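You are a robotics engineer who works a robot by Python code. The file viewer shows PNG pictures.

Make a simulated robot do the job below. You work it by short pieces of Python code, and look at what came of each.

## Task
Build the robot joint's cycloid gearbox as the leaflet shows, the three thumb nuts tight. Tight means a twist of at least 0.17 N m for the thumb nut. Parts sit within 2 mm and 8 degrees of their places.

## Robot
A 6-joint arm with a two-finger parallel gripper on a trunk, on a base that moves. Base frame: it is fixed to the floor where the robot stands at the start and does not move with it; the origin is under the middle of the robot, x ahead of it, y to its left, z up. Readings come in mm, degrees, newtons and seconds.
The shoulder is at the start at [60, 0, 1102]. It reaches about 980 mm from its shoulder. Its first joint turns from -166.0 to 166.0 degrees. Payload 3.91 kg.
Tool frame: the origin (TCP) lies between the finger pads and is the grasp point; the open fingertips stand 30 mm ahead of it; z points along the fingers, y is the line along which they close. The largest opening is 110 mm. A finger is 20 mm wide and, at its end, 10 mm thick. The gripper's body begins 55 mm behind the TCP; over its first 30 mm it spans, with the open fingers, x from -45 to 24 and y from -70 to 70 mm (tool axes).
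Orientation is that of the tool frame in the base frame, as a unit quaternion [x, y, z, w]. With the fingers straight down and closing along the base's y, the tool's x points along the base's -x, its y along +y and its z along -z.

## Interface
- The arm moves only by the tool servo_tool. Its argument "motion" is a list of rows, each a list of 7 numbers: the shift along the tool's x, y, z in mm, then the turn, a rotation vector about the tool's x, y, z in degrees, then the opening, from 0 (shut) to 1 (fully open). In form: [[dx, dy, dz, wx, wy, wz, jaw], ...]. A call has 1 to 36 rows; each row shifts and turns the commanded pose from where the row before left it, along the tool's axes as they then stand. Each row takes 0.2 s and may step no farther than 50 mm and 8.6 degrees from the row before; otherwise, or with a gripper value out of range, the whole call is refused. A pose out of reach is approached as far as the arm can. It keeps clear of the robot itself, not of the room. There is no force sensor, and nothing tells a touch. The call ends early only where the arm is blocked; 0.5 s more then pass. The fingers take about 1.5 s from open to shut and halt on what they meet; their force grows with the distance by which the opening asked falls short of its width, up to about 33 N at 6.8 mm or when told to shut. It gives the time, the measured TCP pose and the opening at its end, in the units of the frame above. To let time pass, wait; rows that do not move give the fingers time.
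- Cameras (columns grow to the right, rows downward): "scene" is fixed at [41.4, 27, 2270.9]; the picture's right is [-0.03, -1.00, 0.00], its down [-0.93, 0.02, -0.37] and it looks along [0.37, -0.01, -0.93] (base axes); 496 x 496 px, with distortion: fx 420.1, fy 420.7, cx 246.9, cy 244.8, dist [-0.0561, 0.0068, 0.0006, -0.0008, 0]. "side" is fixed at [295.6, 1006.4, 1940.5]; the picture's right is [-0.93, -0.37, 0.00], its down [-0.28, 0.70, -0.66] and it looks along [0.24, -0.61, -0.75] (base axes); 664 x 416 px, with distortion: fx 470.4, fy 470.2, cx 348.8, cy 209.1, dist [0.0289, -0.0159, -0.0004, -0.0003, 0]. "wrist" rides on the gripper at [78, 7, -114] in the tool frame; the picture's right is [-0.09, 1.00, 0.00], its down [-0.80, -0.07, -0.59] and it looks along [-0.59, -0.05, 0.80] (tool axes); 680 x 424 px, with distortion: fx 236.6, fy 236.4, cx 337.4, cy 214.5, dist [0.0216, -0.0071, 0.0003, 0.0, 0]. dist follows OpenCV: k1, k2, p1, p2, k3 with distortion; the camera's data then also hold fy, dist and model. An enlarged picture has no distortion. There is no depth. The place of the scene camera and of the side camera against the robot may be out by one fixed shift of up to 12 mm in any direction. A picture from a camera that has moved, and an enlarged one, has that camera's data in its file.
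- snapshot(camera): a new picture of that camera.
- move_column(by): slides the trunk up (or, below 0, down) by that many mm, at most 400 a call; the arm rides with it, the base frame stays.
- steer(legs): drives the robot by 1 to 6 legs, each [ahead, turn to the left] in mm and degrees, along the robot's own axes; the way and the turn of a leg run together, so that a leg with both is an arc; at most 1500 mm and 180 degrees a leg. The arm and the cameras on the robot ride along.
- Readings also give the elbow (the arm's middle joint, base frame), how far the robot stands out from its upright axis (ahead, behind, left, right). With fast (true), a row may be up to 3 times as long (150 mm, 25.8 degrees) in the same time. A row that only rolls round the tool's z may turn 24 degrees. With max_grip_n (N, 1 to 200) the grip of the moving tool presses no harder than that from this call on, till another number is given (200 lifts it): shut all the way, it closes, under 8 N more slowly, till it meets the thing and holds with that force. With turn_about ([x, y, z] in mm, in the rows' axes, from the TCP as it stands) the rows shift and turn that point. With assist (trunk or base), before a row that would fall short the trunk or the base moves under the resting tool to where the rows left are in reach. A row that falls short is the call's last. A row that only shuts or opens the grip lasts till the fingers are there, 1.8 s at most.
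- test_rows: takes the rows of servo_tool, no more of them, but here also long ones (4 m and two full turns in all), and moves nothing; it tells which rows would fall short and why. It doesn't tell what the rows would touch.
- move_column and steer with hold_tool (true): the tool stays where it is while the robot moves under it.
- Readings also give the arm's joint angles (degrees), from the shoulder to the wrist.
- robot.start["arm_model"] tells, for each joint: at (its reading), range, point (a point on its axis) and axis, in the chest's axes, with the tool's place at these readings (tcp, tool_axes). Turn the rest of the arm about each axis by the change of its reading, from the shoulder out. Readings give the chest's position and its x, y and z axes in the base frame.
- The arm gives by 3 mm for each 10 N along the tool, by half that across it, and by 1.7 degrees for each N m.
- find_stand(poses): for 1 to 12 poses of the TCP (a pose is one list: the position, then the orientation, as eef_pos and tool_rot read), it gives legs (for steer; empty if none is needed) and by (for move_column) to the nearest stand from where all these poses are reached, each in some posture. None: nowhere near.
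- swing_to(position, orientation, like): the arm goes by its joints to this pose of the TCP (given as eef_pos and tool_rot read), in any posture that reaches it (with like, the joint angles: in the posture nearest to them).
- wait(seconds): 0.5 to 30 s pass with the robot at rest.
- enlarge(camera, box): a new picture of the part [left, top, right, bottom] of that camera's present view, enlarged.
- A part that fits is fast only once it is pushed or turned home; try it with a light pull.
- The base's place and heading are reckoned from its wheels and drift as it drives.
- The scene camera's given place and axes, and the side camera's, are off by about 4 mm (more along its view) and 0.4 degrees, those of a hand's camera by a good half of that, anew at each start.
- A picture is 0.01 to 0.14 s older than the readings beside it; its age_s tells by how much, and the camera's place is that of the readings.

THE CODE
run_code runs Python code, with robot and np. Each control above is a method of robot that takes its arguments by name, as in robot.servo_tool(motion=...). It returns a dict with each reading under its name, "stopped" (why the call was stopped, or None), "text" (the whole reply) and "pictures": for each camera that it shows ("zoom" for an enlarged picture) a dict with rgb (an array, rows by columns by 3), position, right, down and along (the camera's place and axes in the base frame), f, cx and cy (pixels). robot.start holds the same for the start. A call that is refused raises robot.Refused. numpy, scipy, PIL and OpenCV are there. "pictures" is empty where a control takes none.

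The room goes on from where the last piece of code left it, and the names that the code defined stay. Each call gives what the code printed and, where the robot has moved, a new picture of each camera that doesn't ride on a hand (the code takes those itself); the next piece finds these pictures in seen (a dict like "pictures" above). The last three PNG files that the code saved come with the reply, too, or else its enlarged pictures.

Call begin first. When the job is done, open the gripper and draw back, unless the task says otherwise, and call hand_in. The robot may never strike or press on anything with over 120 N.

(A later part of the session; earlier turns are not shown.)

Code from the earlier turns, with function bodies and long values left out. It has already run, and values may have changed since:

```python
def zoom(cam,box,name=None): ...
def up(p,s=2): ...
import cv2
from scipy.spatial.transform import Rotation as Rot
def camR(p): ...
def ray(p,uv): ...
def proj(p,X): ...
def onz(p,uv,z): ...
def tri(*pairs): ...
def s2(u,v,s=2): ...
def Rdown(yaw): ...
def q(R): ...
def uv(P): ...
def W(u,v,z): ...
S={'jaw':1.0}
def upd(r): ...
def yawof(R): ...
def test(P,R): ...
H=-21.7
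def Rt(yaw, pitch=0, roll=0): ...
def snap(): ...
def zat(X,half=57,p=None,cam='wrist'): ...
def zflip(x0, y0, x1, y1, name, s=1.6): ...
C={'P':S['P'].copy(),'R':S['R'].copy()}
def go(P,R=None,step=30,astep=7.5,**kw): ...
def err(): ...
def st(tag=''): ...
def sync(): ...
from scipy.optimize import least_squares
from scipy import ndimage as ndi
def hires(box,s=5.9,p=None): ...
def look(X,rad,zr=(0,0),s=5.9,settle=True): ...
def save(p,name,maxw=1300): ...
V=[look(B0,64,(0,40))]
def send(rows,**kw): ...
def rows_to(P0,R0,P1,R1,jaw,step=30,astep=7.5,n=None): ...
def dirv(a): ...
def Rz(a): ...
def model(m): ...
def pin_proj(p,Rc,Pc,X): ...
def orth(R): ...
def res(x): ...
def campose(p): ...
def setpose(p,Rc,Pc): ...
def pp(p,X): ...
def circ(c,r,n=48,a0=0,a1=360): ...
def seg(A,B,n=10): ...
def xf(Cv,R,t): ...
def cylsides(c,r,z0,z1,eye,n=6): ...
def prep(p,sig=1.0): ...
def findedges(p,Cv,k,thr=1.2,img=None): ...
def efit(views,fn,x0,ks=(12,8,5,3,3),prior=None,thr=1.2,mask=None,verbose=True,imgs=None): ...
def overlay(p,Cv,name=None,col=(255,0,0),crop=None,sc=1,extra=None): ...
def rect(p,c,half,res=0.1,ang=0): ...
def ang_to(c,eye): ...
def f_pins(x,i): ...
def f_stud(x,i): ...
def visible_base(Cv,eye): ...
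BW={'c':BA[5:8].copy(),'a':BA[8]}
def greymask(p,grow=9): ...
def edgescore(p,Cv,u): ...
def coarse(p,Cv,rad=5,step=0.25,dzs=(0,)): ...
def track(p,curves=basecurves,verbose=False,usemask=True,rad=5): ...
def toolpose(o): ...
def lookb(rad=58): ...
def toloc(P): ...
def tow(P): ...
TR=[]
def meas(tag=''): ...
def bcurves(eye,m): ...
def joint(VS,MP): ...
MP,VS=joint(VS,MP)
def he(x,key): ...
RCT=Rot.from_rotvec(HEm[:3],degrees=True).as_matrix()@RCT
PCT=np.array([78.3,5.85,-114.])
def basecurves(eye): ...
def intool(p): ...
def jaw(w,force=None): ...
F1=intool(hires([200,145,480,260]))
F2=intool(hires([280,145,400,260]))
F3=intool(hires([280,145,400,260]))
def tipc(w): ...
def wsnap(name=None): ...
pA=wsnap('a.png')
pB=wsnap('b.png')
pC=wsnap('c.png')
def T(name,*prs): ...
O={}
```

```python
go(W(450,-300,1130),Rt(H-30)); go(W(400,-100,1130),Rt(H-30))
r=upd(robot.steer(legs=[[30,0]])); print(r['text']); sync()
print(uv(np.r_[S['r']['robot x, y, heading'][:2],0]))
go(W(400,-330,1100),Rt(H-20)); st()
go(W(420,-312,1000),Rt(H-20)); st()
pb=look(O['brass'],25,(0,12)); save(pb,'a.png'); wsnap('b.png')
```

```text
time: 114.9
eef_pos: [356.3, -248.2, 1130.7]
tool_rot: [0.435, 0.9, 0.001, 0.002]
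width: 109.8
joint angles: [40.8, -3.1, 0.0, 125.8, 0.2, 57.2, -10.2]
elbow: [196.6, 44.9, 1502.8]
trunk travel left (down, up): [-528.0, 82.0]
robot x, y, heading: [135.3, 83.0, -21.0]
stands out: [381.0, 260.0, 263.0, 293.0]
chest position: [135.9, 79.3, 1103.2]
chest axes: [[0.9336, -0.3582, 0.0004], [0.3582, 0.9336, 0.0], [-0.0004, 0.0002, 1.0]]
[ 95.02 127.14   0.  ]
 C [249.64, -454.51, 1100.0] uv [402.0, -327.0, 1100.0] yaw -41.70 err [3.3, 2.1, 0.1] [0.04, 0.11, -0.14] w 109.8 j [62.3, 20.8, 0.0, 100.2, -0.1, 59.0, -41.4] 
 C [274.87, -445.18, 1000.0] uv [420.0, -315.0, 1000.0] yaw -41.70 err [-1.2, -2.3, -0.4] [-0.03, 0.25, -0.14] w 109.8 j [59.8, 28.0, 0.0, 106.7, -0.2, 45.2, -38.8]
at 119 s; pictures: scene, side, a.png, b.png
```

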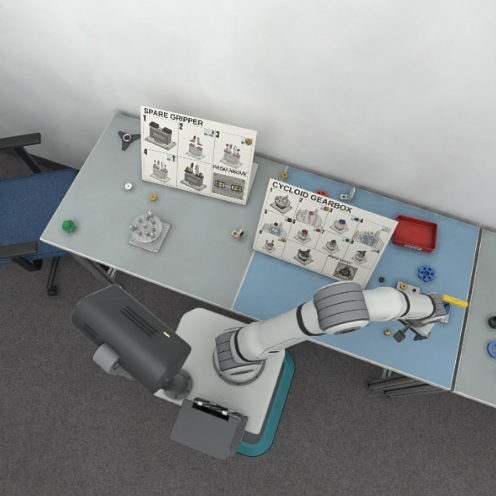

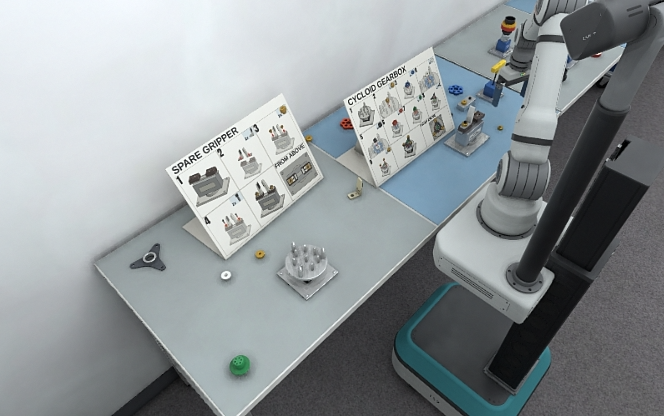

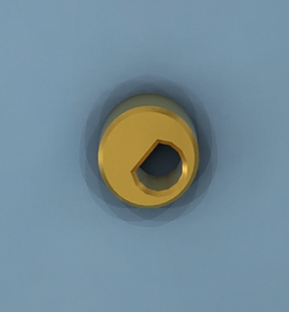

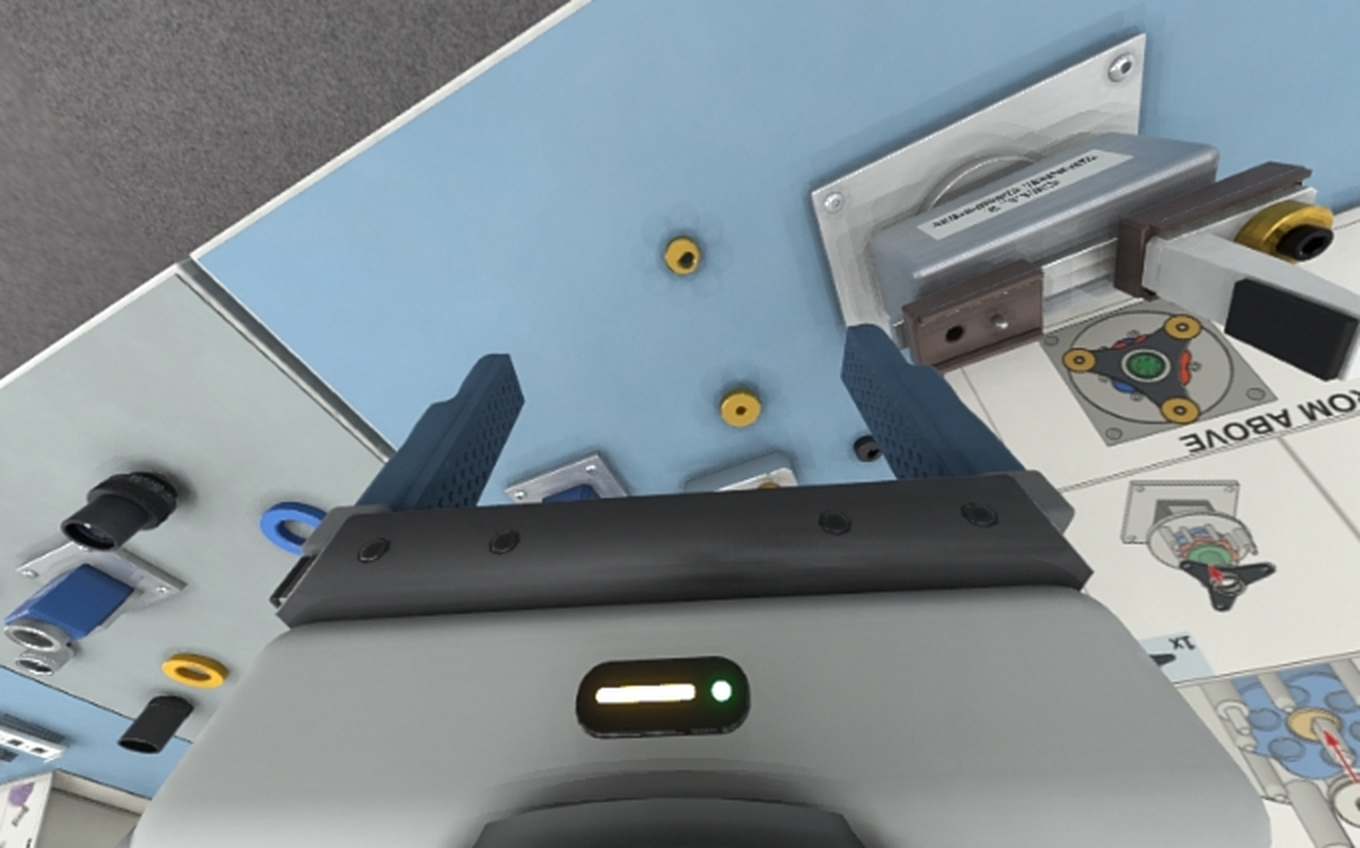

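```python
RCT0=Rot.from_matrix([p['Rm'].T@orth(camR(p)) for p in V+TR]).mean().as_matrix()
def fix(p):
    Rt_=Rot.from_matrix([orth(camR(p))@RCT0.T,p['Rm']]).mean().as_matrix()
    Pt=0.5*(p['Pm']+p['position']-Rt_@np.array([78,7,-114.]))
    q_=setpose(p,Rt_@RCT,Pt+Rt_@PCT); q_['Pt']=Pt; q_['Rt']=Rt_; return q_
jaw(50)
PB=[fix(pb)]
go(W(415,-325,950),Rt(H+20)); st(); PB.append(fix(look(O['brass'],22,(0,12))))
go(W(390,-330,950),Rt(H-10)); st(); PB.append(fix(look(O['brass'],22,(0,12))))
go(W(425,-320,950),Rt(H-10)); st(); PB.append(fix(look(O['brass'],22,(0,12))))
def montage(ims,name,h=600):
    ims=[i['rgb'] if isinstance(i,dict) else i for i in ims]
    save(np.hstack([cv2.resize(i,(int(i.shape[1]*h/i.shape[0]),h),interpolation=cv2.INTER_CUBIC) for i in ims]),name,1600)
def hsvmask(p,h0,h1,smin=90,vmin=50,vmax=255):
    hsv=cv2.cvtColor(cv2.GaussianBlur(p['rgb'],(0,0),1),cv2.COLOR_RGB2HSV); h=hsv[...,0].astype(int)
    return (((h-h0)%180)<=((h1-h0)%180))&(hsv[...,1]>=smin)&(hsv[...,2]>=vmin)&(hsv[...,2]<=vmax)
def blob(m,near=None):
    l,n=ndi.label(m); ar=ndi.sum(m,l,range(1,n+1)); cs=np.array(ndi.center_of_mass(m,l,range(1,n+1)))[:,::-1]
    i=ar.argmax() if near is None else np.argmin(np.linalg.norm(cs-near,axis=1)+1e4*(ar<0.25*ar.max()))
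    f=ndi.binary_fill_holes(l==i+1); return np.array(ndi.center_of_mass(f))[::-1],f
X,e=tri(*[(p,blob(hsvmask(p,12,35))[0]) for p in PB]); print(X,e)
montage(PB[1:],'a.png'); montage([rect(p,X+[0,0,4.5],14,0.05) for p in PB],'b.png')
```

```text
C [265.42, -455.41, 950.0] uv [418.0, -326.0, 951.0] yaw -1.70 err [2.5, -1.6, 1.2] [0.12, 0.11, 0.1] w 50.0 j [60.6, 33.7, 0.0, 106.1, -0.1, 40.3, -79.9] 
 C [240.35, -450.81, 950.0] uv [391.0, -331.0, 950.0] yaw -31.70 err [0.3, -1.4, 0.2] [0.03, 0.11, 0.01] w 50.0 j [63.6, 32.8, 0.0, 108.0, 0.1, 39.2, -53.0] 
 C [276.56, -454.46, 950.0] uv [425.0, -320.0, 950.0] yaw -31.70 err [0.3, -0.0, 0.5] [0.03, 0.11, 0.01] w 50.0 j [59.6, 33.6, 0.0, 106.4, 0.0, 40.0, -48.9] 
[ 243.06 -448.26  921.98] [12.37, 13.0, 16.3, 11.48]
at 126 s; pictures: scene, side, a.png, b.png
```

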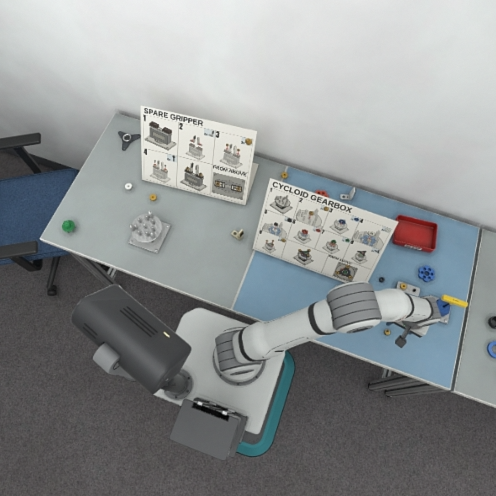

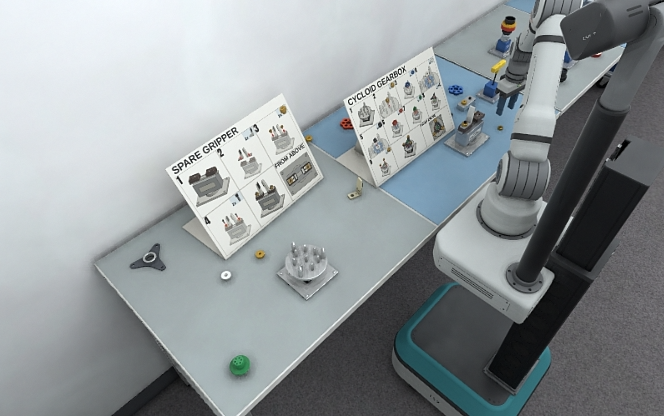

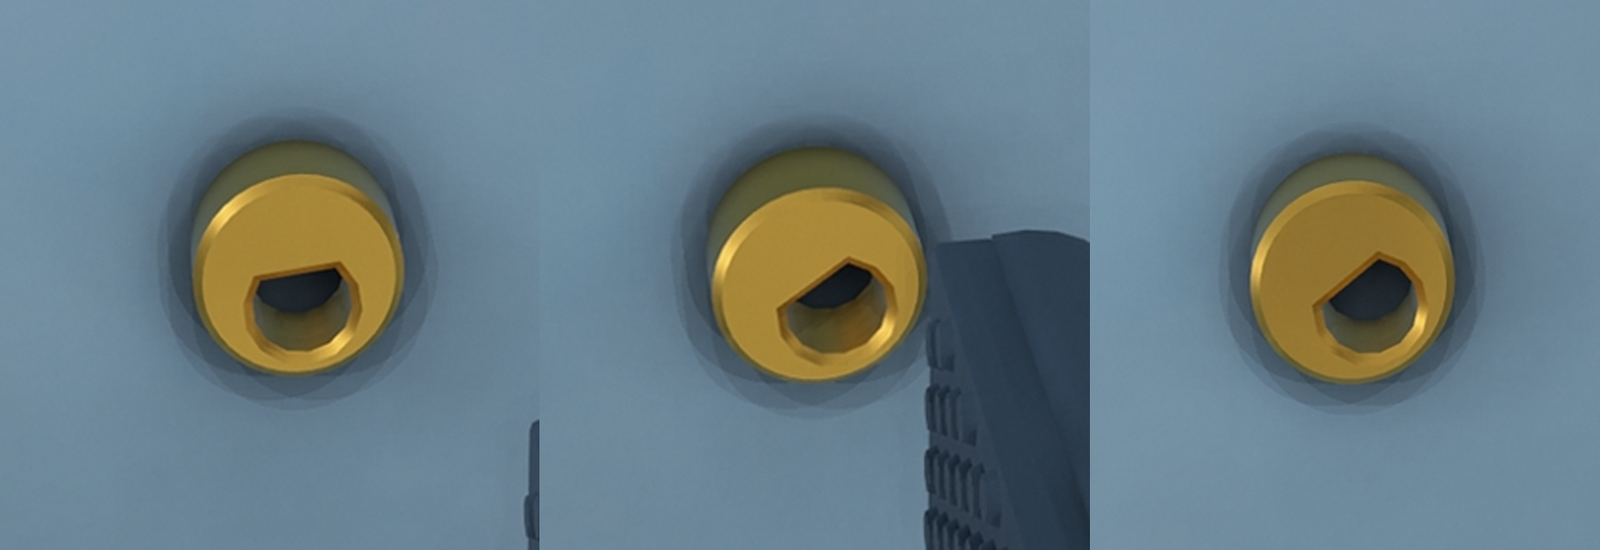

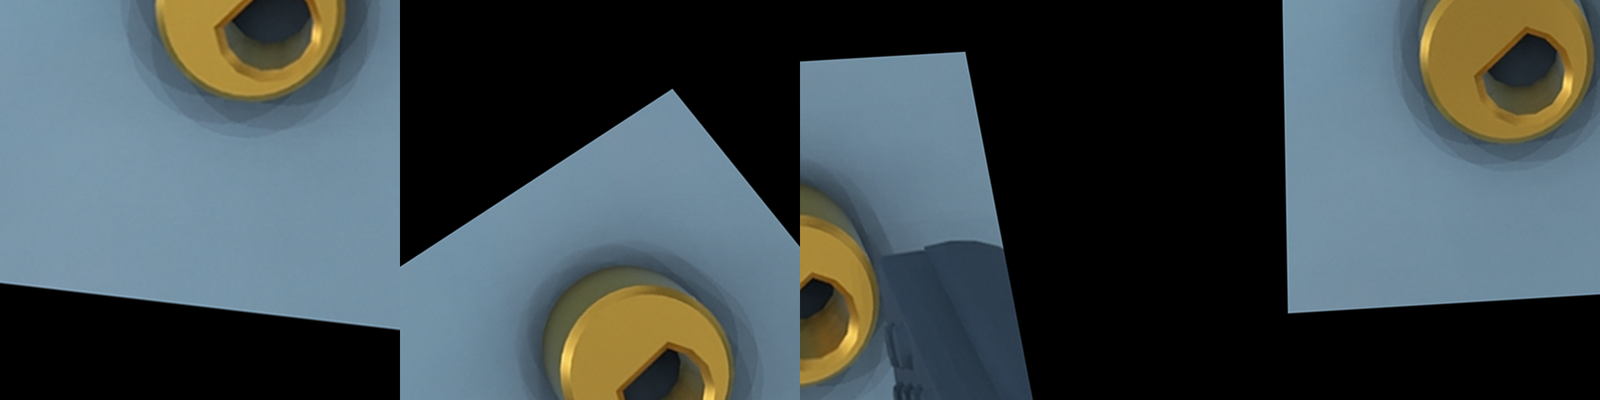

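```python
bad0=RCT0.copy()
RCT0=Rot.from_matrix([p['Rm'].T@orth(camR(p)) for p in V]).mean().as_matrix()
print(Rot.from_matrix(RCT0.T@RCT).as_rotvec(degrees=True))
def fromread(p): 
    q_=setpose(p,p['Rm']@RCT,p['Pm']+p['Rm']@PCT); q_['Pt']=p['Pm']; q_['Rt']=p['Rm']; return q_
PB=[fromread(p) for p in PB]
X,e=tri(*[(p,blob(hsvmask(p,12,35))[0]) for p in PB]); print(X,e)
montage([rect(p,X+[0,0,2],14,0.05) for p in PB],'b.png')
def camcurves(eye,m,sgn=1,full=True):
    """origin: centre of the outer cylinder, top face; flat normal +x"""
    Ro,ch,h,e,rb,fd,cb=m; a=ang_to([0,0],eye); bx=-sgn*e
    al=np.degrees(np.arccos((fd+cb)/(rb+cb))); yl=np.sqrt((rb+cb)**2-(fd+cb)**2)
    L=[circ([0,0,0],Ro-ch,40),circ([0,0,-ch],Ro,40),circ([bx,0,0],rb+cb,24,al+8,352-al),seg([bx+fd+cb,-yl*.8,0],[bx+fd+cb,yl*.8,0],14)]
    al=np.degrees(np.arccos(fd/rb)); yl=np.sqrt(rb**2-fd**2)
    L+=[circ([bx,0,-cb],rb,24,al+8,352-al),seg([bx+fd,-yl*.8,-cb],[bx+fd,yl*.8,-cb],14)]
    if full: L.append(circ([0,0,-h+ch],Ro,20,a-60,a+60))
    return np.vstack(L)
def posed(fn,p,R,t):
    return xf(fn(R.T@(p['position']-t)),R,t)
```

```text
[-0.05 -0.07 -0.09]
[ 272.62 -442.8   859.98] [0.51, 0.64, 0.83, 0.41]
at 126 s; pictures: b.png
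```

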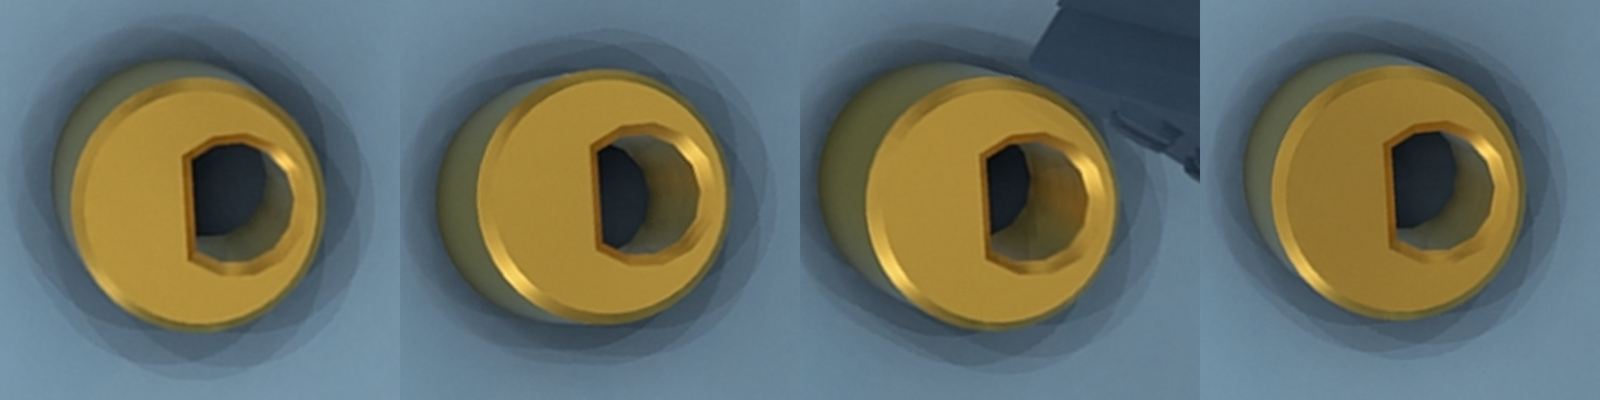

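```python
def fitobj(views,fn,m0,t0,a0,free=None,ks=(8,5,3,2.5,2),rad=2.0,sd=0.6,name=None,thr=1.2,mprior=None):
    """object upright in the world; per-view shifts soak up reading noise. returns m,t,yaw,shifts"""
    m0=np.array(m0,float); free=list(range(len(m0))) if free is None else list(free); nf=len(free); n=len(views)
    d0=[coarse(p,posed(lambda e:fn(e,m0),p,Rz(a0),np.array(t0)),rad,0.15) for p in views]
    def mm(x): m=m0.copy(); m[free]=x[:nf]; return m
    def cur(x,i): return posed(lambda e:fn(e,mm(x)),views[i],Rz(x[nf+3]),x[nf:nf+3]+x[nf+4+3*i:nf+7+3*i])
    x=efit(views,cur,np.r_[m0[free],t0,a0,np.ravel(d0)],ks=ks,thr=thr,prior=lambda y:np.r_[y[nf+4:]/sd*0.35,(y[:nf]-m0[free])*0.3])
    if name: montage([overlay(p,cur(x,i),crop=25,sc='auto') for i,p in enumerate(views[-3:],max(0,n-3))],name,800)
    return mm(x),x[nf:nf+3],x[nf+3],x[nf+4:].reshape(-1,3)
MCAM,tb,ab,d=fitobj(PB,camcurves,[8.9,0.7,9,2.5,4.3,2.8,0.7],X+[0,0,2],183.5,name='a.png'); print(MCAM,tb,ab,d)
```

```text
efit n 695 of 704 med|r| 0.24 inl(<1px) 0.85
[8.57 0.01 8.36 3.01 4.12 2.78 0.8 ] [ 271.29 -442.52  864.77] 182.1759013551139 [[ 0.38 -0.27 -0.58]
 [-0.01 -0.12  0.65]
 [-0.85 -0.06  0.37]
 [ 0.24  0.52 -0.42]]
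at 126 s; pictures: a.png
```

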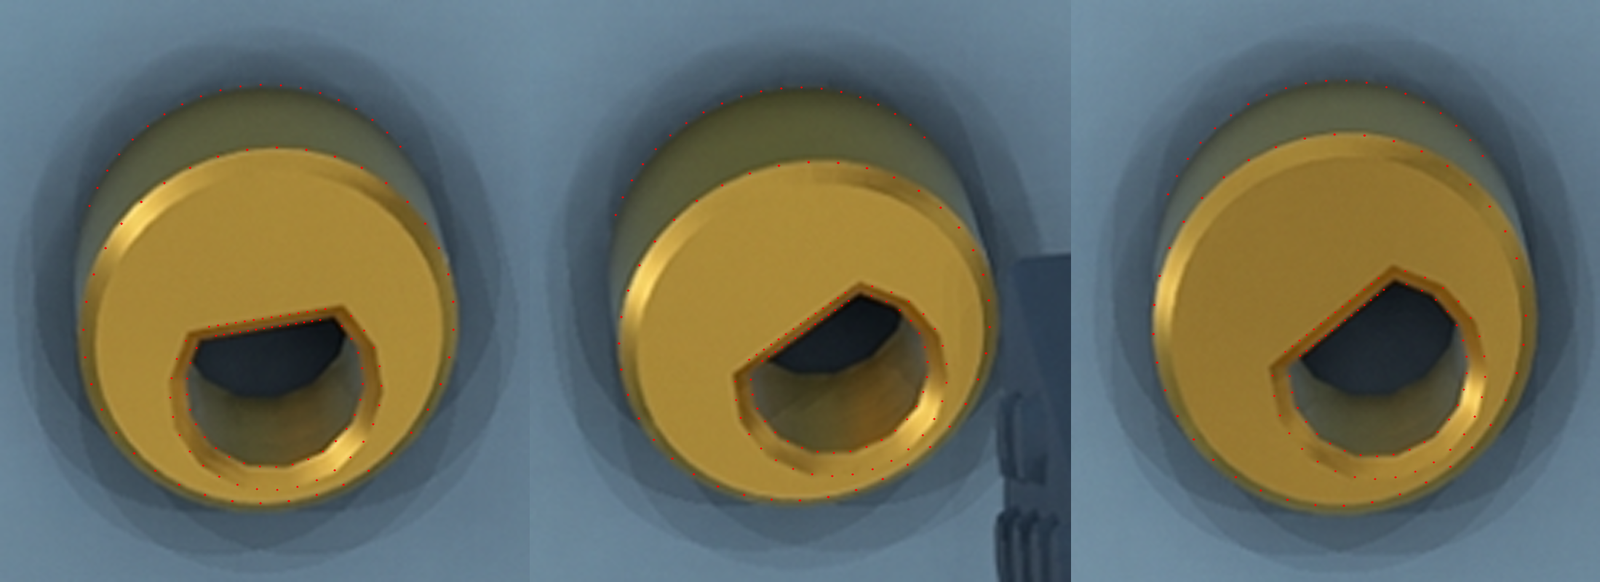

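```python
go(W(372,-335,930),Rt(H-10)); jaw(0)
go(W(372,-335,895)); 
for z in np.arange(893,878,-1.5):
    go(W(372,-335,z)); upd(robot.wait(seconds=0.5)); p=snap(); zc_=p['position'][2]-114
    print(z,S['P'][2],round(zc_,1),'avg-cmd %.1f'%((S['P'][2]+zc_)/2-z))
    if (S['P'][2]+zc_)/2-z>3.2: break
go(W(372,-335,930)); st()
```

```text
893.0 891.7 893.5 avg-cmd -0.4
891.5 891.7 891.6 avg-cmd 0.2
890.0 890.3 890.0 avg-cmd 0.1
888.5 888.9 888.6 avg-cmd 0.2
887.0 886.4 886.1 avg-cmd -0.8
885.5 885.6 885.2 avg-cmd -0.1
884.0 885.4 884.3 avg-cmd 0.8
882.5 882.3 881.8 avg-cmd -0.5
881.0 879.9 880.0 avg-cmd -1.0
879.5 879.7 879.5 avg-cmd 0.1
 C [221.77, -448.81, 930.0] uv [371.0, -336.0, 931.0] yaw -31.70 err [-1.2, -0.6, 1.4] [-0.03, -0.11, 0.12] w 0.0 j [65.7, 34.3, 0.0, 109.1, 0.2, 36.5, -55.3]
at 140 s; pictures: scene, side
```

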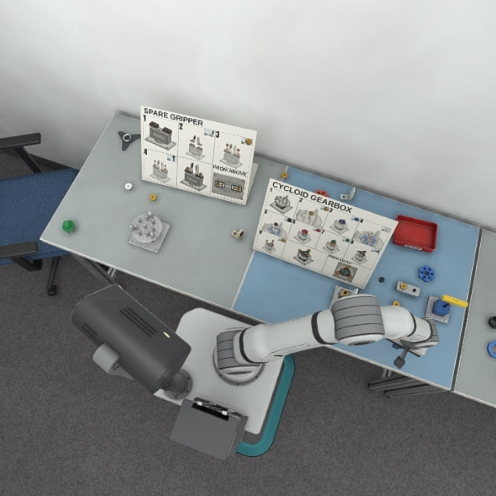

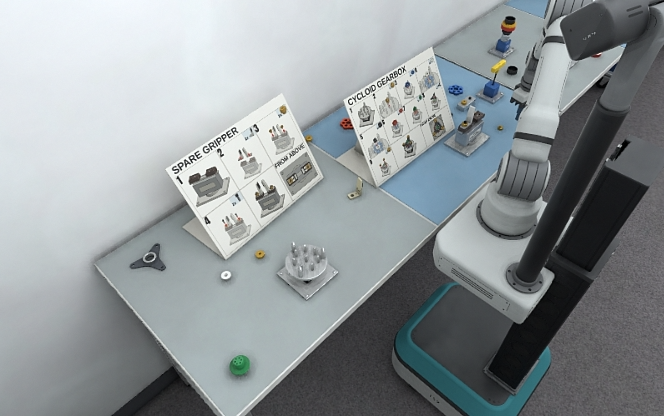

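```python
go(W(372,-335,892)); ims=[]
for z in np.arange(892,880,-1.5):
    go(W(372,-335,z)); upd(robot.wait(seconds=0.5)); p=snap(); ims.append((z,S['P'][2],p))
go(W(372,-335,930))
p0=ims[0][2]; g0=cv2.cvtColor(p0['rgb'],cv2.COLOR_RGB2GRAY)
m=np.zeros_like(g0); m[:235]=1; m[150:,300:380]=0
pts=cv2.goodFeaturesToTrack(g0,200,0.02,4,mask=m)[:,0]
Xs=np.array([onz(p0,u,856) for u in pts]); U=np.array([uv(x) for x in Xs])
keep=(U[:,0]>300)&(U[:,0]<560)&(U[:,1]<-225)&(U[:,1]>-600); pts=pts[keep]; Xs=Xs[keep]; print(len(pts))
cur=pts.copy(); gp=g0
for z,zr,p in ims:
    g=cv2.cvtColor(p['rgb'],cv2.COLOR_RGB2GRAY); cur,stt,_=cv2.calcOpticalFlowPyrLK(gp,g,cur,None,winSize=(11,11),maxLevel=2); gp=g
    s=least_squares(lambda d:(proj(p0,Xs-d)-cur).ravel(),np.zeros(3),loss='cauchy',f_scale=0.3)
    print(z,zr,s.x,'z',round(892+s.x[2],2))
im=ims[-1][2]['rgb'].copy()
for u in cur: cv2.circle(im,tuple(int(v) for v in u),2,(255,0,0),-1)
up({'rgb':im},2).save('a.png')
```

```text
59
892.0 892.4 [ 0.   -0.01 -0.02] z 891.98
890.5 891.5 [-0.02 -0.16 -1.08] z 890.92
889.0 889.6 [-0.26 -1.49 -2.66] z 889.34
887.5 885.3 [-0.12 -0.06 -1.01] z 890.99
886.0 887.2 [ 0.13 -0.17 -0.76] z 891.24
884.5 885.3 [ 0.02 -0.2  -1.23] z 890.77
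883.0 882.3 [-0.68 -0.94 -8.21] z 883.79
881.5 882.3 [ 0.06 -0.1  -2.57] z 889.43
at 150 s; pictures: scene, side, a.png
```

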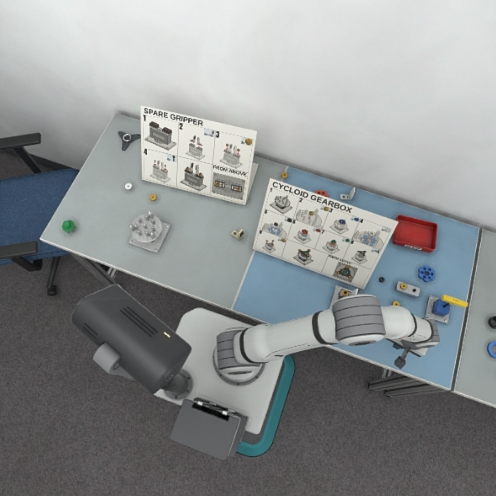

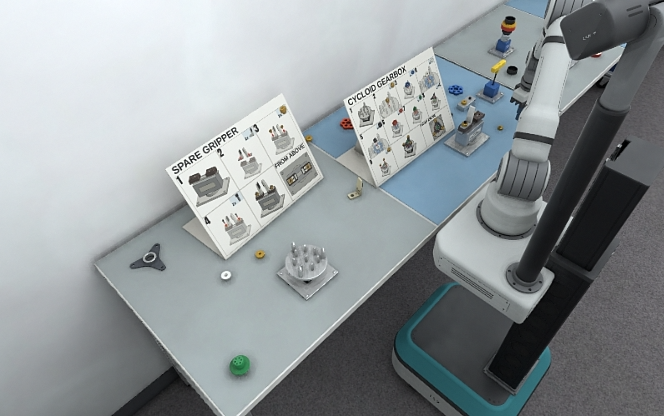

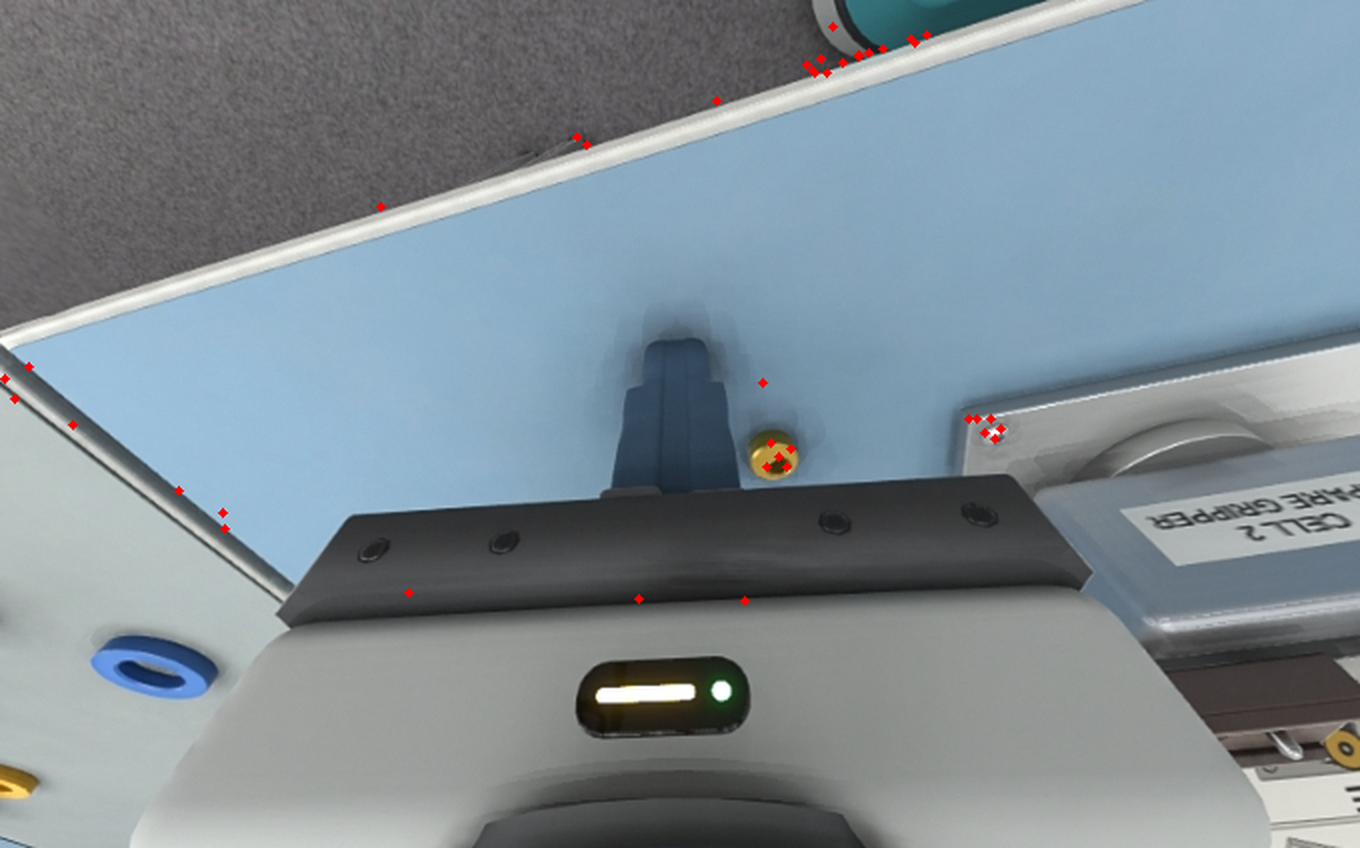

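```python
pl=ims[-1][2]; cur=np.array([[387,227],[497,216],[77,333]],np.float32); Xs=np.array([onz(pl,u,z) for u,z in zip(cur,(860,860,860))]); gl=cv2.cvtColor(pl['rgb'],cv2.COLOR_RGB2GRAY); gp=gl
for z,zr,p in ims[::-1]:
    g=cv2.cvtColor(p['rgb'],cv2.COLOR_RGB2GRAY)
    new=[]
    for u,wn in zip(cur,(25,13,45)):
        new.append(cv2.calcOpticalFlowPyrLK(gp,g,u[None],None,winSize=(wn,wn),maxLevel=1)[0][0])
    cur=np.array(new); gp=g
    s=least_squares(lambda d:(proj(pl,Xs-d)-cur).ravel(),np.zeros(3))
    print(z,zr,s.x,'z-cmd',round(881.5+s.x[2]-z,2),s.fun.round(1))
```

```text
881.5 882.3 [ 0.   -0.   -0.01] z-cmd -0.01 [ 0. -0. -0. -0.  0.  0.]
883.0 882.3 [ 0.11 -0.05  1.6 ] z-cmd 0.1 [ 0.  -0.1 -0.   0.   0.   0.1]
884.5 885.3 [0.   0.05 2.89] z-cmd -0.11 [-0.  0.  0.  0. -0. -0.]
886.0 887.2 [-0.03 -0.02  4.53] z-cmd 0.03 [ 0. -0. -0.  0. -0. -0.]
887.5 885.3 [0.   1.   5.76] z-cmd -0.24 [ 0.   0.   0.   0.  -0.  -0.1]
889.0 889.6 [-0.03 -0.48  7.45] z-cmd -0.05 [ 0.1  0.  -0.   0.  -0.1 -0.1]
890.5 891.5 [0.   0.94 9.15] z-cmd 0.15 [ 0.1 -0.  -0.   0.1 -0.1 -0.1]
892.0 892.4 [-0.06  1.09 10.39] z-cmd -0.11 [ 0.1  0.  -0.   0.  -0.1 -0.1]
at 150 s; pictures: none, as the robot has not moved
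```

```python
go(W(372,-335,890)); cur=np.array([[387,227],[497,216],[77,333]],np.float32); gp=gl
for z in np.arange(881.5,870,-1.0):
    go(W(372,-335,z)); upd(robot.wait(seconds=0.5)); p=snap(); g=cv2.cvtColor(p['rgb'],cv2.COLOR_RGB2GRAY)
    cur=np.array([cv2.calcOpticalFlowPyrLK(gp,g,u[None],None,winSize=(wn,wn),maxLevel=1)[0][0] for u,wn in zip(cur,(25,13,45))]); gp=g
    s=least_squares(lambda d:(proj(pl,Xs-d)-cur).ravel(),np.zeros(3))
    print(z,S['P'][2],p['position'][2]-114,s.x,'z-cmd',round(881.5+s.x[2]-z,2))
    if 881.5+s.x[2]-z>2.2: break
go(W(372,-335,930))
up(p,1).save('a.png')
```

```text
881.5 881.1 882.2 [-0.17  0.99  0.13] z-cmd 0.13
880.5 880.6 880.1 [-0.22  1.   -1.45] z-cmd -0.45
879.5 880.3 879.9 [-0.21  0.95 -1.8 ] z-cmd 0.2
878.5 880.3 880.0 [ 0.02  0.96 -2.11] z-cmd 0.89
877.5 880.3 879.9 [ 0.01  0.92 -2.1 ] z-cmd 1.9
876.5 880.3 880.0 [-0.11  0.93 -2.  ] z-cmd 3.0
at 158 s; pictures: scene, side, a.png
```

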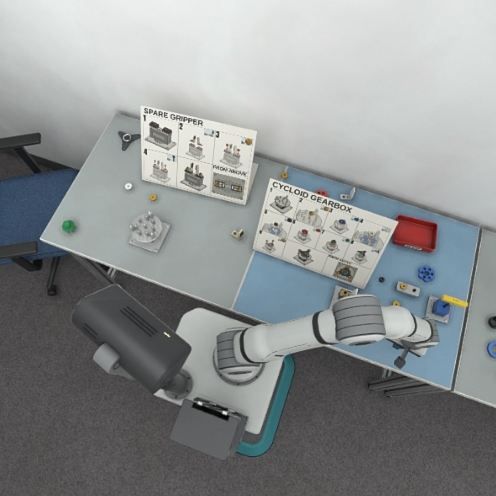

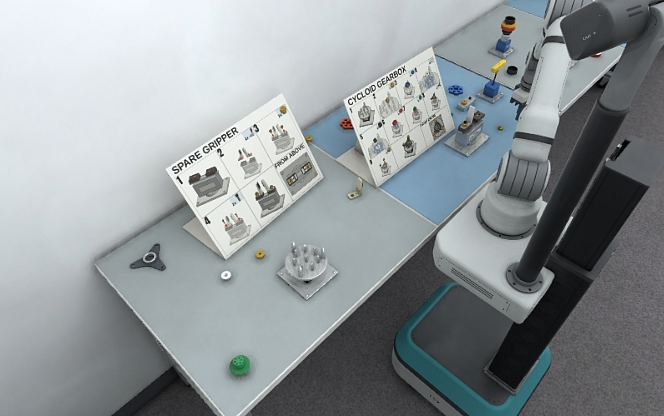

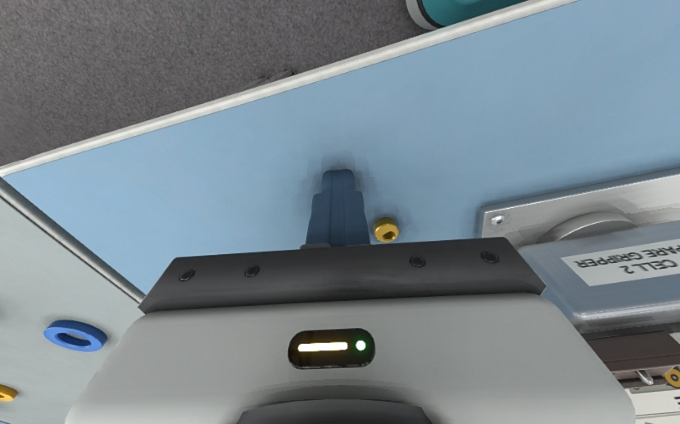

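```python
ZT=849.5
go(W(385,-330,935)); jaw(44)
go([272.6,-442.8,915],Rt(2.2)); st()
PB.append(fix(look([272,-442.7,855],18,(0,8))))
go([272.6,-442.8,895],Rt(2.2)); st()
PB.append(fix(look([272,-442.7,855],18,(0,8))))
def camcurves(eye,m,sgn=1,full=True):
    Ro,ch,h,e,rb,fd,cb=m; a=ang_to([0,0],eye); bx=-sgn*e
    al=np.degrees(np.arccos((fd+cb)/(rb+cb))); yl=np.sqrt((rb+cb)**2-(fd+cb)**2)
    L=[circ([0,0,-ch],Ro,48),circ([bx,0,0],rb+cb,24,al+8,352-al),seg([bx+fd+cb,-yl*.8,0],[bx+fd+cb,yl*.8,0],14)]
    al=np.degrees(np.arccos(fd/rb)); yl=np.sqrt(rb**2-fd**2)
    L+=[circ([bx,0,-cb],rb,24,al+8,352-al),seg([bx+fd,-yl*.8,-cb],[bx+fd,yl*.8,-cb],14)]
    if full: L.append(circ([0,0,-h+ch],Ro,20,a-60,a+60))
    return np.vstack(L)
def overlay(p,Cv,name=None,col=(255,0,0),crop=None,sc=1,extra=None,r=1.6):
    im=p['rgb'].copy(); u=pp(p,Cv[:,:3]); o=np.zeros(2)
    if crop is not None:
        x0,y0=np.maximum(u.min(0)-crop,0).astype(int); x1,y1=(u.max(0)+crop).astype(int); im=im[y0:y1,x0:x1].copy(); o=np.array([x0,y0])
    if sc=='auto': sc=800/max(im.shape[:2])
    if sc!=1: im=cv2.resize(im,None,fx=sc,fy=sc,interpolation=cv2.INTER_CUBIC)
    for uu,cc in [(u,col)]+([(pp(p,extra[:,:3]),(0,255,255))] if extra is not None else []):
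        for a in ((uu-o+.5)*sc-.5): cv2.circle(im,(int(round(a[0]*16)),int(round(a[1]*16))),int(16*r),cc,-1,cv2.LINE_AA,4)
    if name: save(im,name)
    return im
MCAM,tb,ab,d=fitobj(PB,camcurves,[8.75,0.8,9,3,4.2,2.8,0.8],[272.6,-442.8,861],182.2,free=[0,2,3,4,5,6],name='a.png'); print(MCAM,tb,ab,d)
```

```text
C [272.6, -442.8, 915.0] uv [418.0, -311.0, 916.0] yaw 2.20 err [0.8, -0.2, 1.2] [0.11, 0.12, 0.09] w 43.9 j [59.8, 36.1, 0.0, 109.2, -0.2, 34.8, -82.9] 
 C [272.6, -442.8, 895.0] uv [417.0, -311.0, 897.0] yaw 2.20 err [-0.4, 0.1, 1.6] [0.23, 0.0, -0.14] w 43.9 j [59.9, 38.2, 0.0, 109.4, -0.1, 32.4, -82.9] 
  efit n 843 of 864 med|r| 0.22 inl(<1px) 0.87
[8.77 0.8  9.91 2.74 4.18 2.81 0.81] [ 272.89 -442.8   861.55] 183.22496788742797 [[-0.36 -0.64 -0.22]
 [-0.02  0.22  0.73]
 [-0.53 -0.44  0.24]
 [-0.3   0.31  0.13]
 [ 1.54  0.6  -0.43]
 [ 0.63 -0.09 -0.33]]
at 163 s; pictures: scene, side, a.png
```

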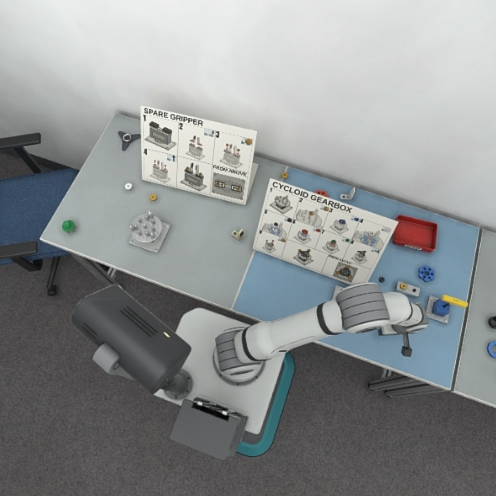

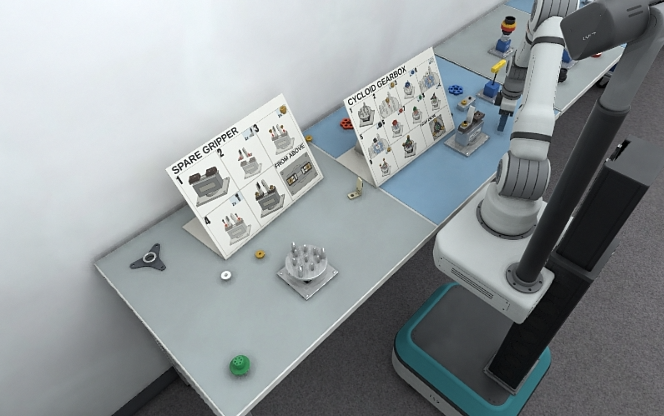

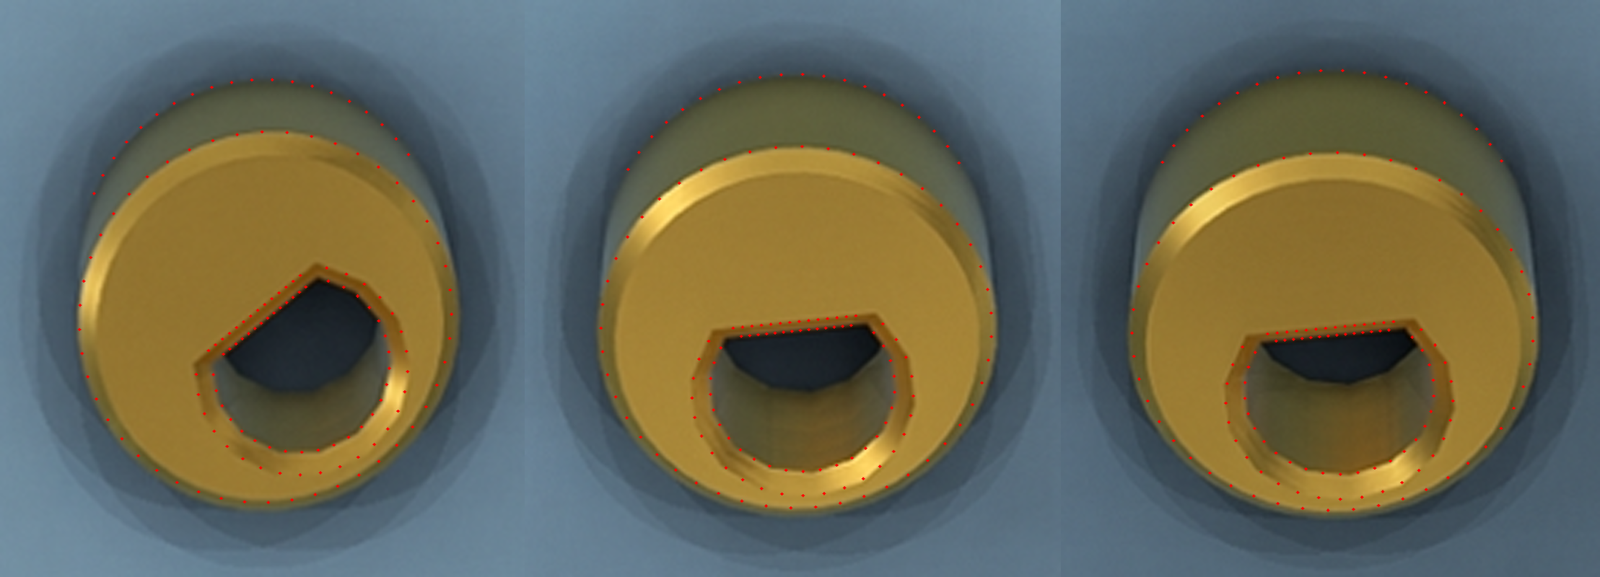

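```python
go([273.4,-442.9,881.3],Rt(3.2),step=8); st()
print('w',jaw(0,force=25))
go(C['P']+[0,0,25],step=8); st()
def inhand(rad,z=20,c=(0,0),zr=(-4,10)):
    upd(robot.wait(seconds=0.5))
    p=snap(); a=np.linspace(0,2*np.pi,16)
    pts=np.vstack([np.c_[c[0]+rad*np.cos(a),c[1]+rad*np.sin(a),0*a+z+dz] for dz in zr]); u=proj(setpose(p,RCT,PCT),pts)
    return hires([int(u[:,0].min()),int(u[:,1].min()),int(u[:,0].max())+1,int(min(u[:,1].max()+1,262))],5.9,p)
FLIP=np.diag([1.,-1,-1])   # part frame (z up) -> tool frame
def fithand(p,fn,t0,a0=0,name=None,ks=(8,5,3,2.5,2),rad=2.5,tilt=0.5,keep=None,thr=1.2,dzs=(-1.5,0,1.5)):
    """pose of a held part in the tool frame. returns R,t"""
    pt=intool(p); R0=FLIP@Rz(a0); t0=np.array(t0,float)
    Cl=fn(R0.T@(PCT-t0))
    if keep is not None: Cl=Cl[keep(xf(Cl,R0,t0))]
    t0=t0+coarse(pt,xf(Cl,R0,t0),rad,0.15,dzs)
    cur=lambda x,i: xf(Cl,R0@Rot.from_rotvec(x[3:],degrees=True).as_matrix(),t0+x[:3])
    x=efit([pt],cur,np.zeros(6),ks=ks,thr=thr,prior=lambda y:np.r_[y[3:5]/tilt*0.5,y[2]*0.1])
    if name: overlay(pt,cur(x,0),name,crop=40,sc='auto')
    R=R0@Rot.from_rotvec(x[3:],degrees=True).as_matrix(); print('  in hand t',t0+x[:3],'rot',Rot.from_matrix(FLIP@R).as_euler('xyz',degrees=True))
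    return R,t0+x[:3]
ph=inhand(16)
Rh,th=fithand(ph,lambda e:camcurves(e,MCAM),[0,0,20],0,'a.png',tilt=2)
```

```text
C [273.4, -442.9, 881.3] uv [418.0, -311.0, 882.0] yaw 3.20 err [0.4, -0.4, 0.3] [0.11, 0.0, 0.01] w 43.9 j [59.7, 39.9, 0.0, 109.3, -0.2, 31.0, -83.8] 
w 16.9
 C [273.4, -442.9, 906.3] uv [417.0, -311.0, 908.0] yaw 3.20 err [-1.0, 0.3, 1.6] [0.11, 0.0, 0.01] w 16.9 j [59.8, 37.0, 0.0, 109.2, -0.2, 33.9, -83.9] 
  efit n 131 of 144 med|r| 0.28 inl(<1px) 0.93
  in hand t [ 0.58 -0.28 20.6 ] rot [0.31 0.18 0.43]
at 167 s; pictures: scene, side, a.png
```

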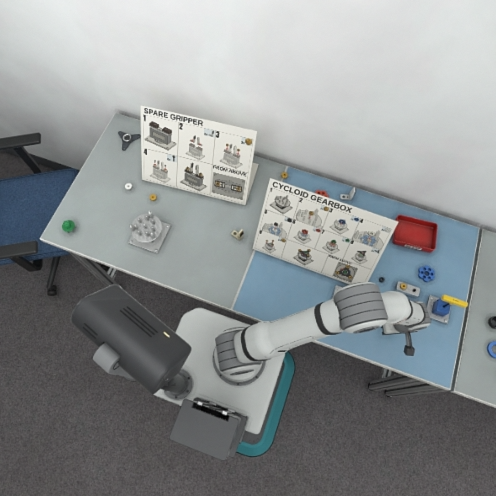

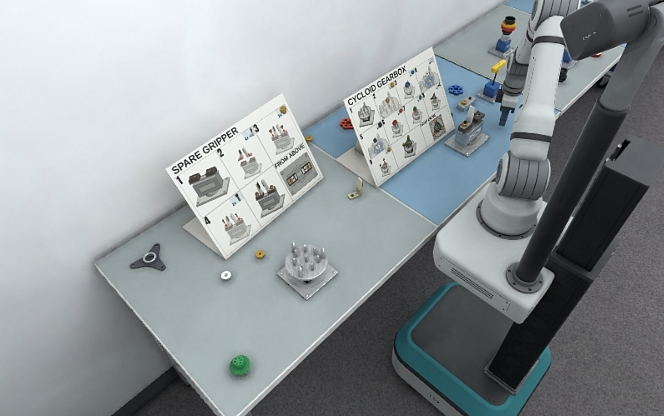

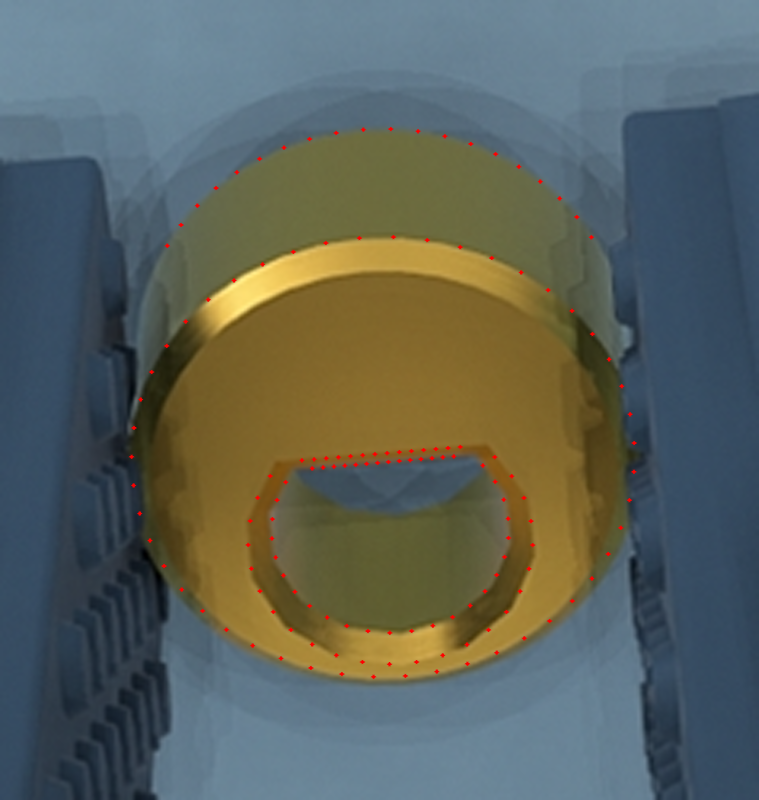

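```python
go(W(400,-325,1100),Rt(-10)); go(W(420,100,1100),Rt(10)); go(W(450,480,1050),Rt(60))
go(tow([0,0,75]),Rt(BW['a']+180)); st()
def partpose(o,Rh,th):
    P,R=toolpose(o); return R@Rh,P+R@th
def eul(R): return Rot.from_matrix(R).as_euler('xyz',degrees=True)
def meas(tag='',name=None,**kw):
    o=track(lookb(),curves=kw.pop('curves',basecurves),**kw); P,R=toolpose(o); TR.append(o)
    if name: overlay(o,o['Cv'],name)
    print(tag,'tool',P,'vis-cmd',P-toloc(C['P']),'vis-read',P-toloc(S['P']),'rot vis-cmd',Rot.from_matrix(R@(Rz(BW['a']).T@C['R']).T).as_rotvec(degrees=True),o['q']); return o
o=meas(name='a.png',rad=8); Rp_,tp=partpose(o,Rh,th); print(eul(Rp_),tp)
```

```text
C [656.56, 383.15, 1015.2] uv [469.0, 598.0, 1016.0] yaw 68.24 err [0.2, -0.6, 0.6] [0.13, 0.22, 0.15] w 0.0 j [-55.8, 33.1, 0.0, 94.5, 0.2, 52.6, -33.6] 
 tool [ 2.37  0.2  75.98] vis-cmd [2.37 0.2  0.98] vis-read [ 2.04 -0.19  0.48] rot vis-cmd [-0.23 -0.03  0.01] (296, 0.19)
[0.08 0.16 0.44] [ 2.96  0.4  55.38]
at 179 s; pictures: scene, side, a.png
```

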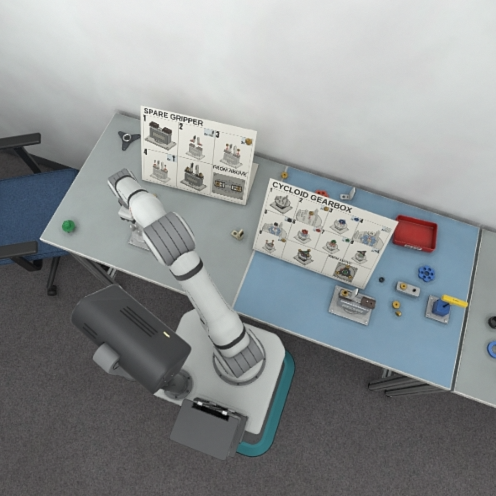

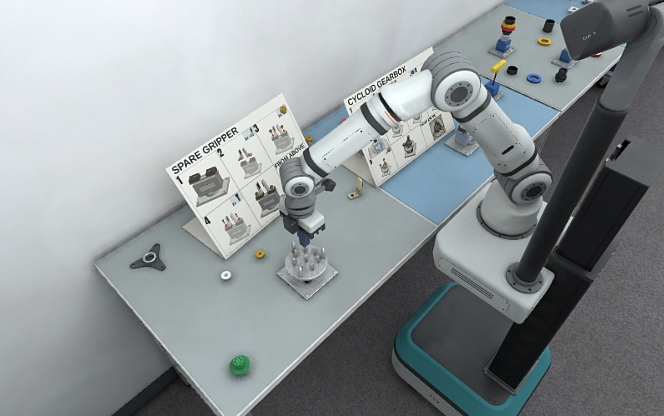

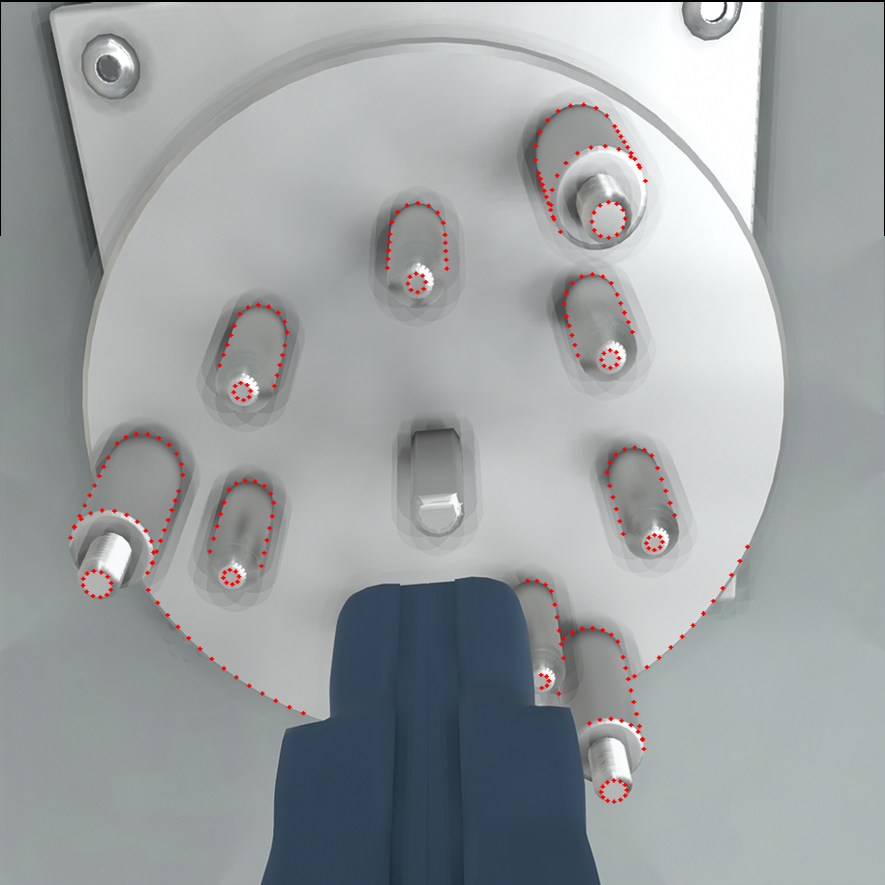

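```python
up(zoom('scene',[300,220,470,390])).save('a.png'); up(zoom('scene',[150,200,330,380])).save('b.png'); up(zoom('side',[300,60,600,260]),2).save('c.png')
print(S['r']['text'])
```

```text
time: 178.9
eef_pos: [656.8, 382.7, 1015.7]
tool_rot: [-0.562, 0.827, 0.001, -0.002]
width: 0.0
joint angles: [-55.8, 33.1, 0.0, 94.5, 0.2, 52.6, -33.6]
elbow: [398.2, 203.7, 1415.8]
trunk travel left (down, up): [-528.0, 82.0]
robot x, y, heading: [135.1, 83.0, -21.0]
stands out: [435.0, 260.0, 527.0, 263.0]
chest position: [135.9, 79.4, 1102.2]
chest axes: [[0.9336, -0.3582, -0.0001], [0.3582, 0.9336, -0.0001], [0.0001, 0.0001, 1.0]]
at 179 s; pictures: a.png, b.png, c.png
```

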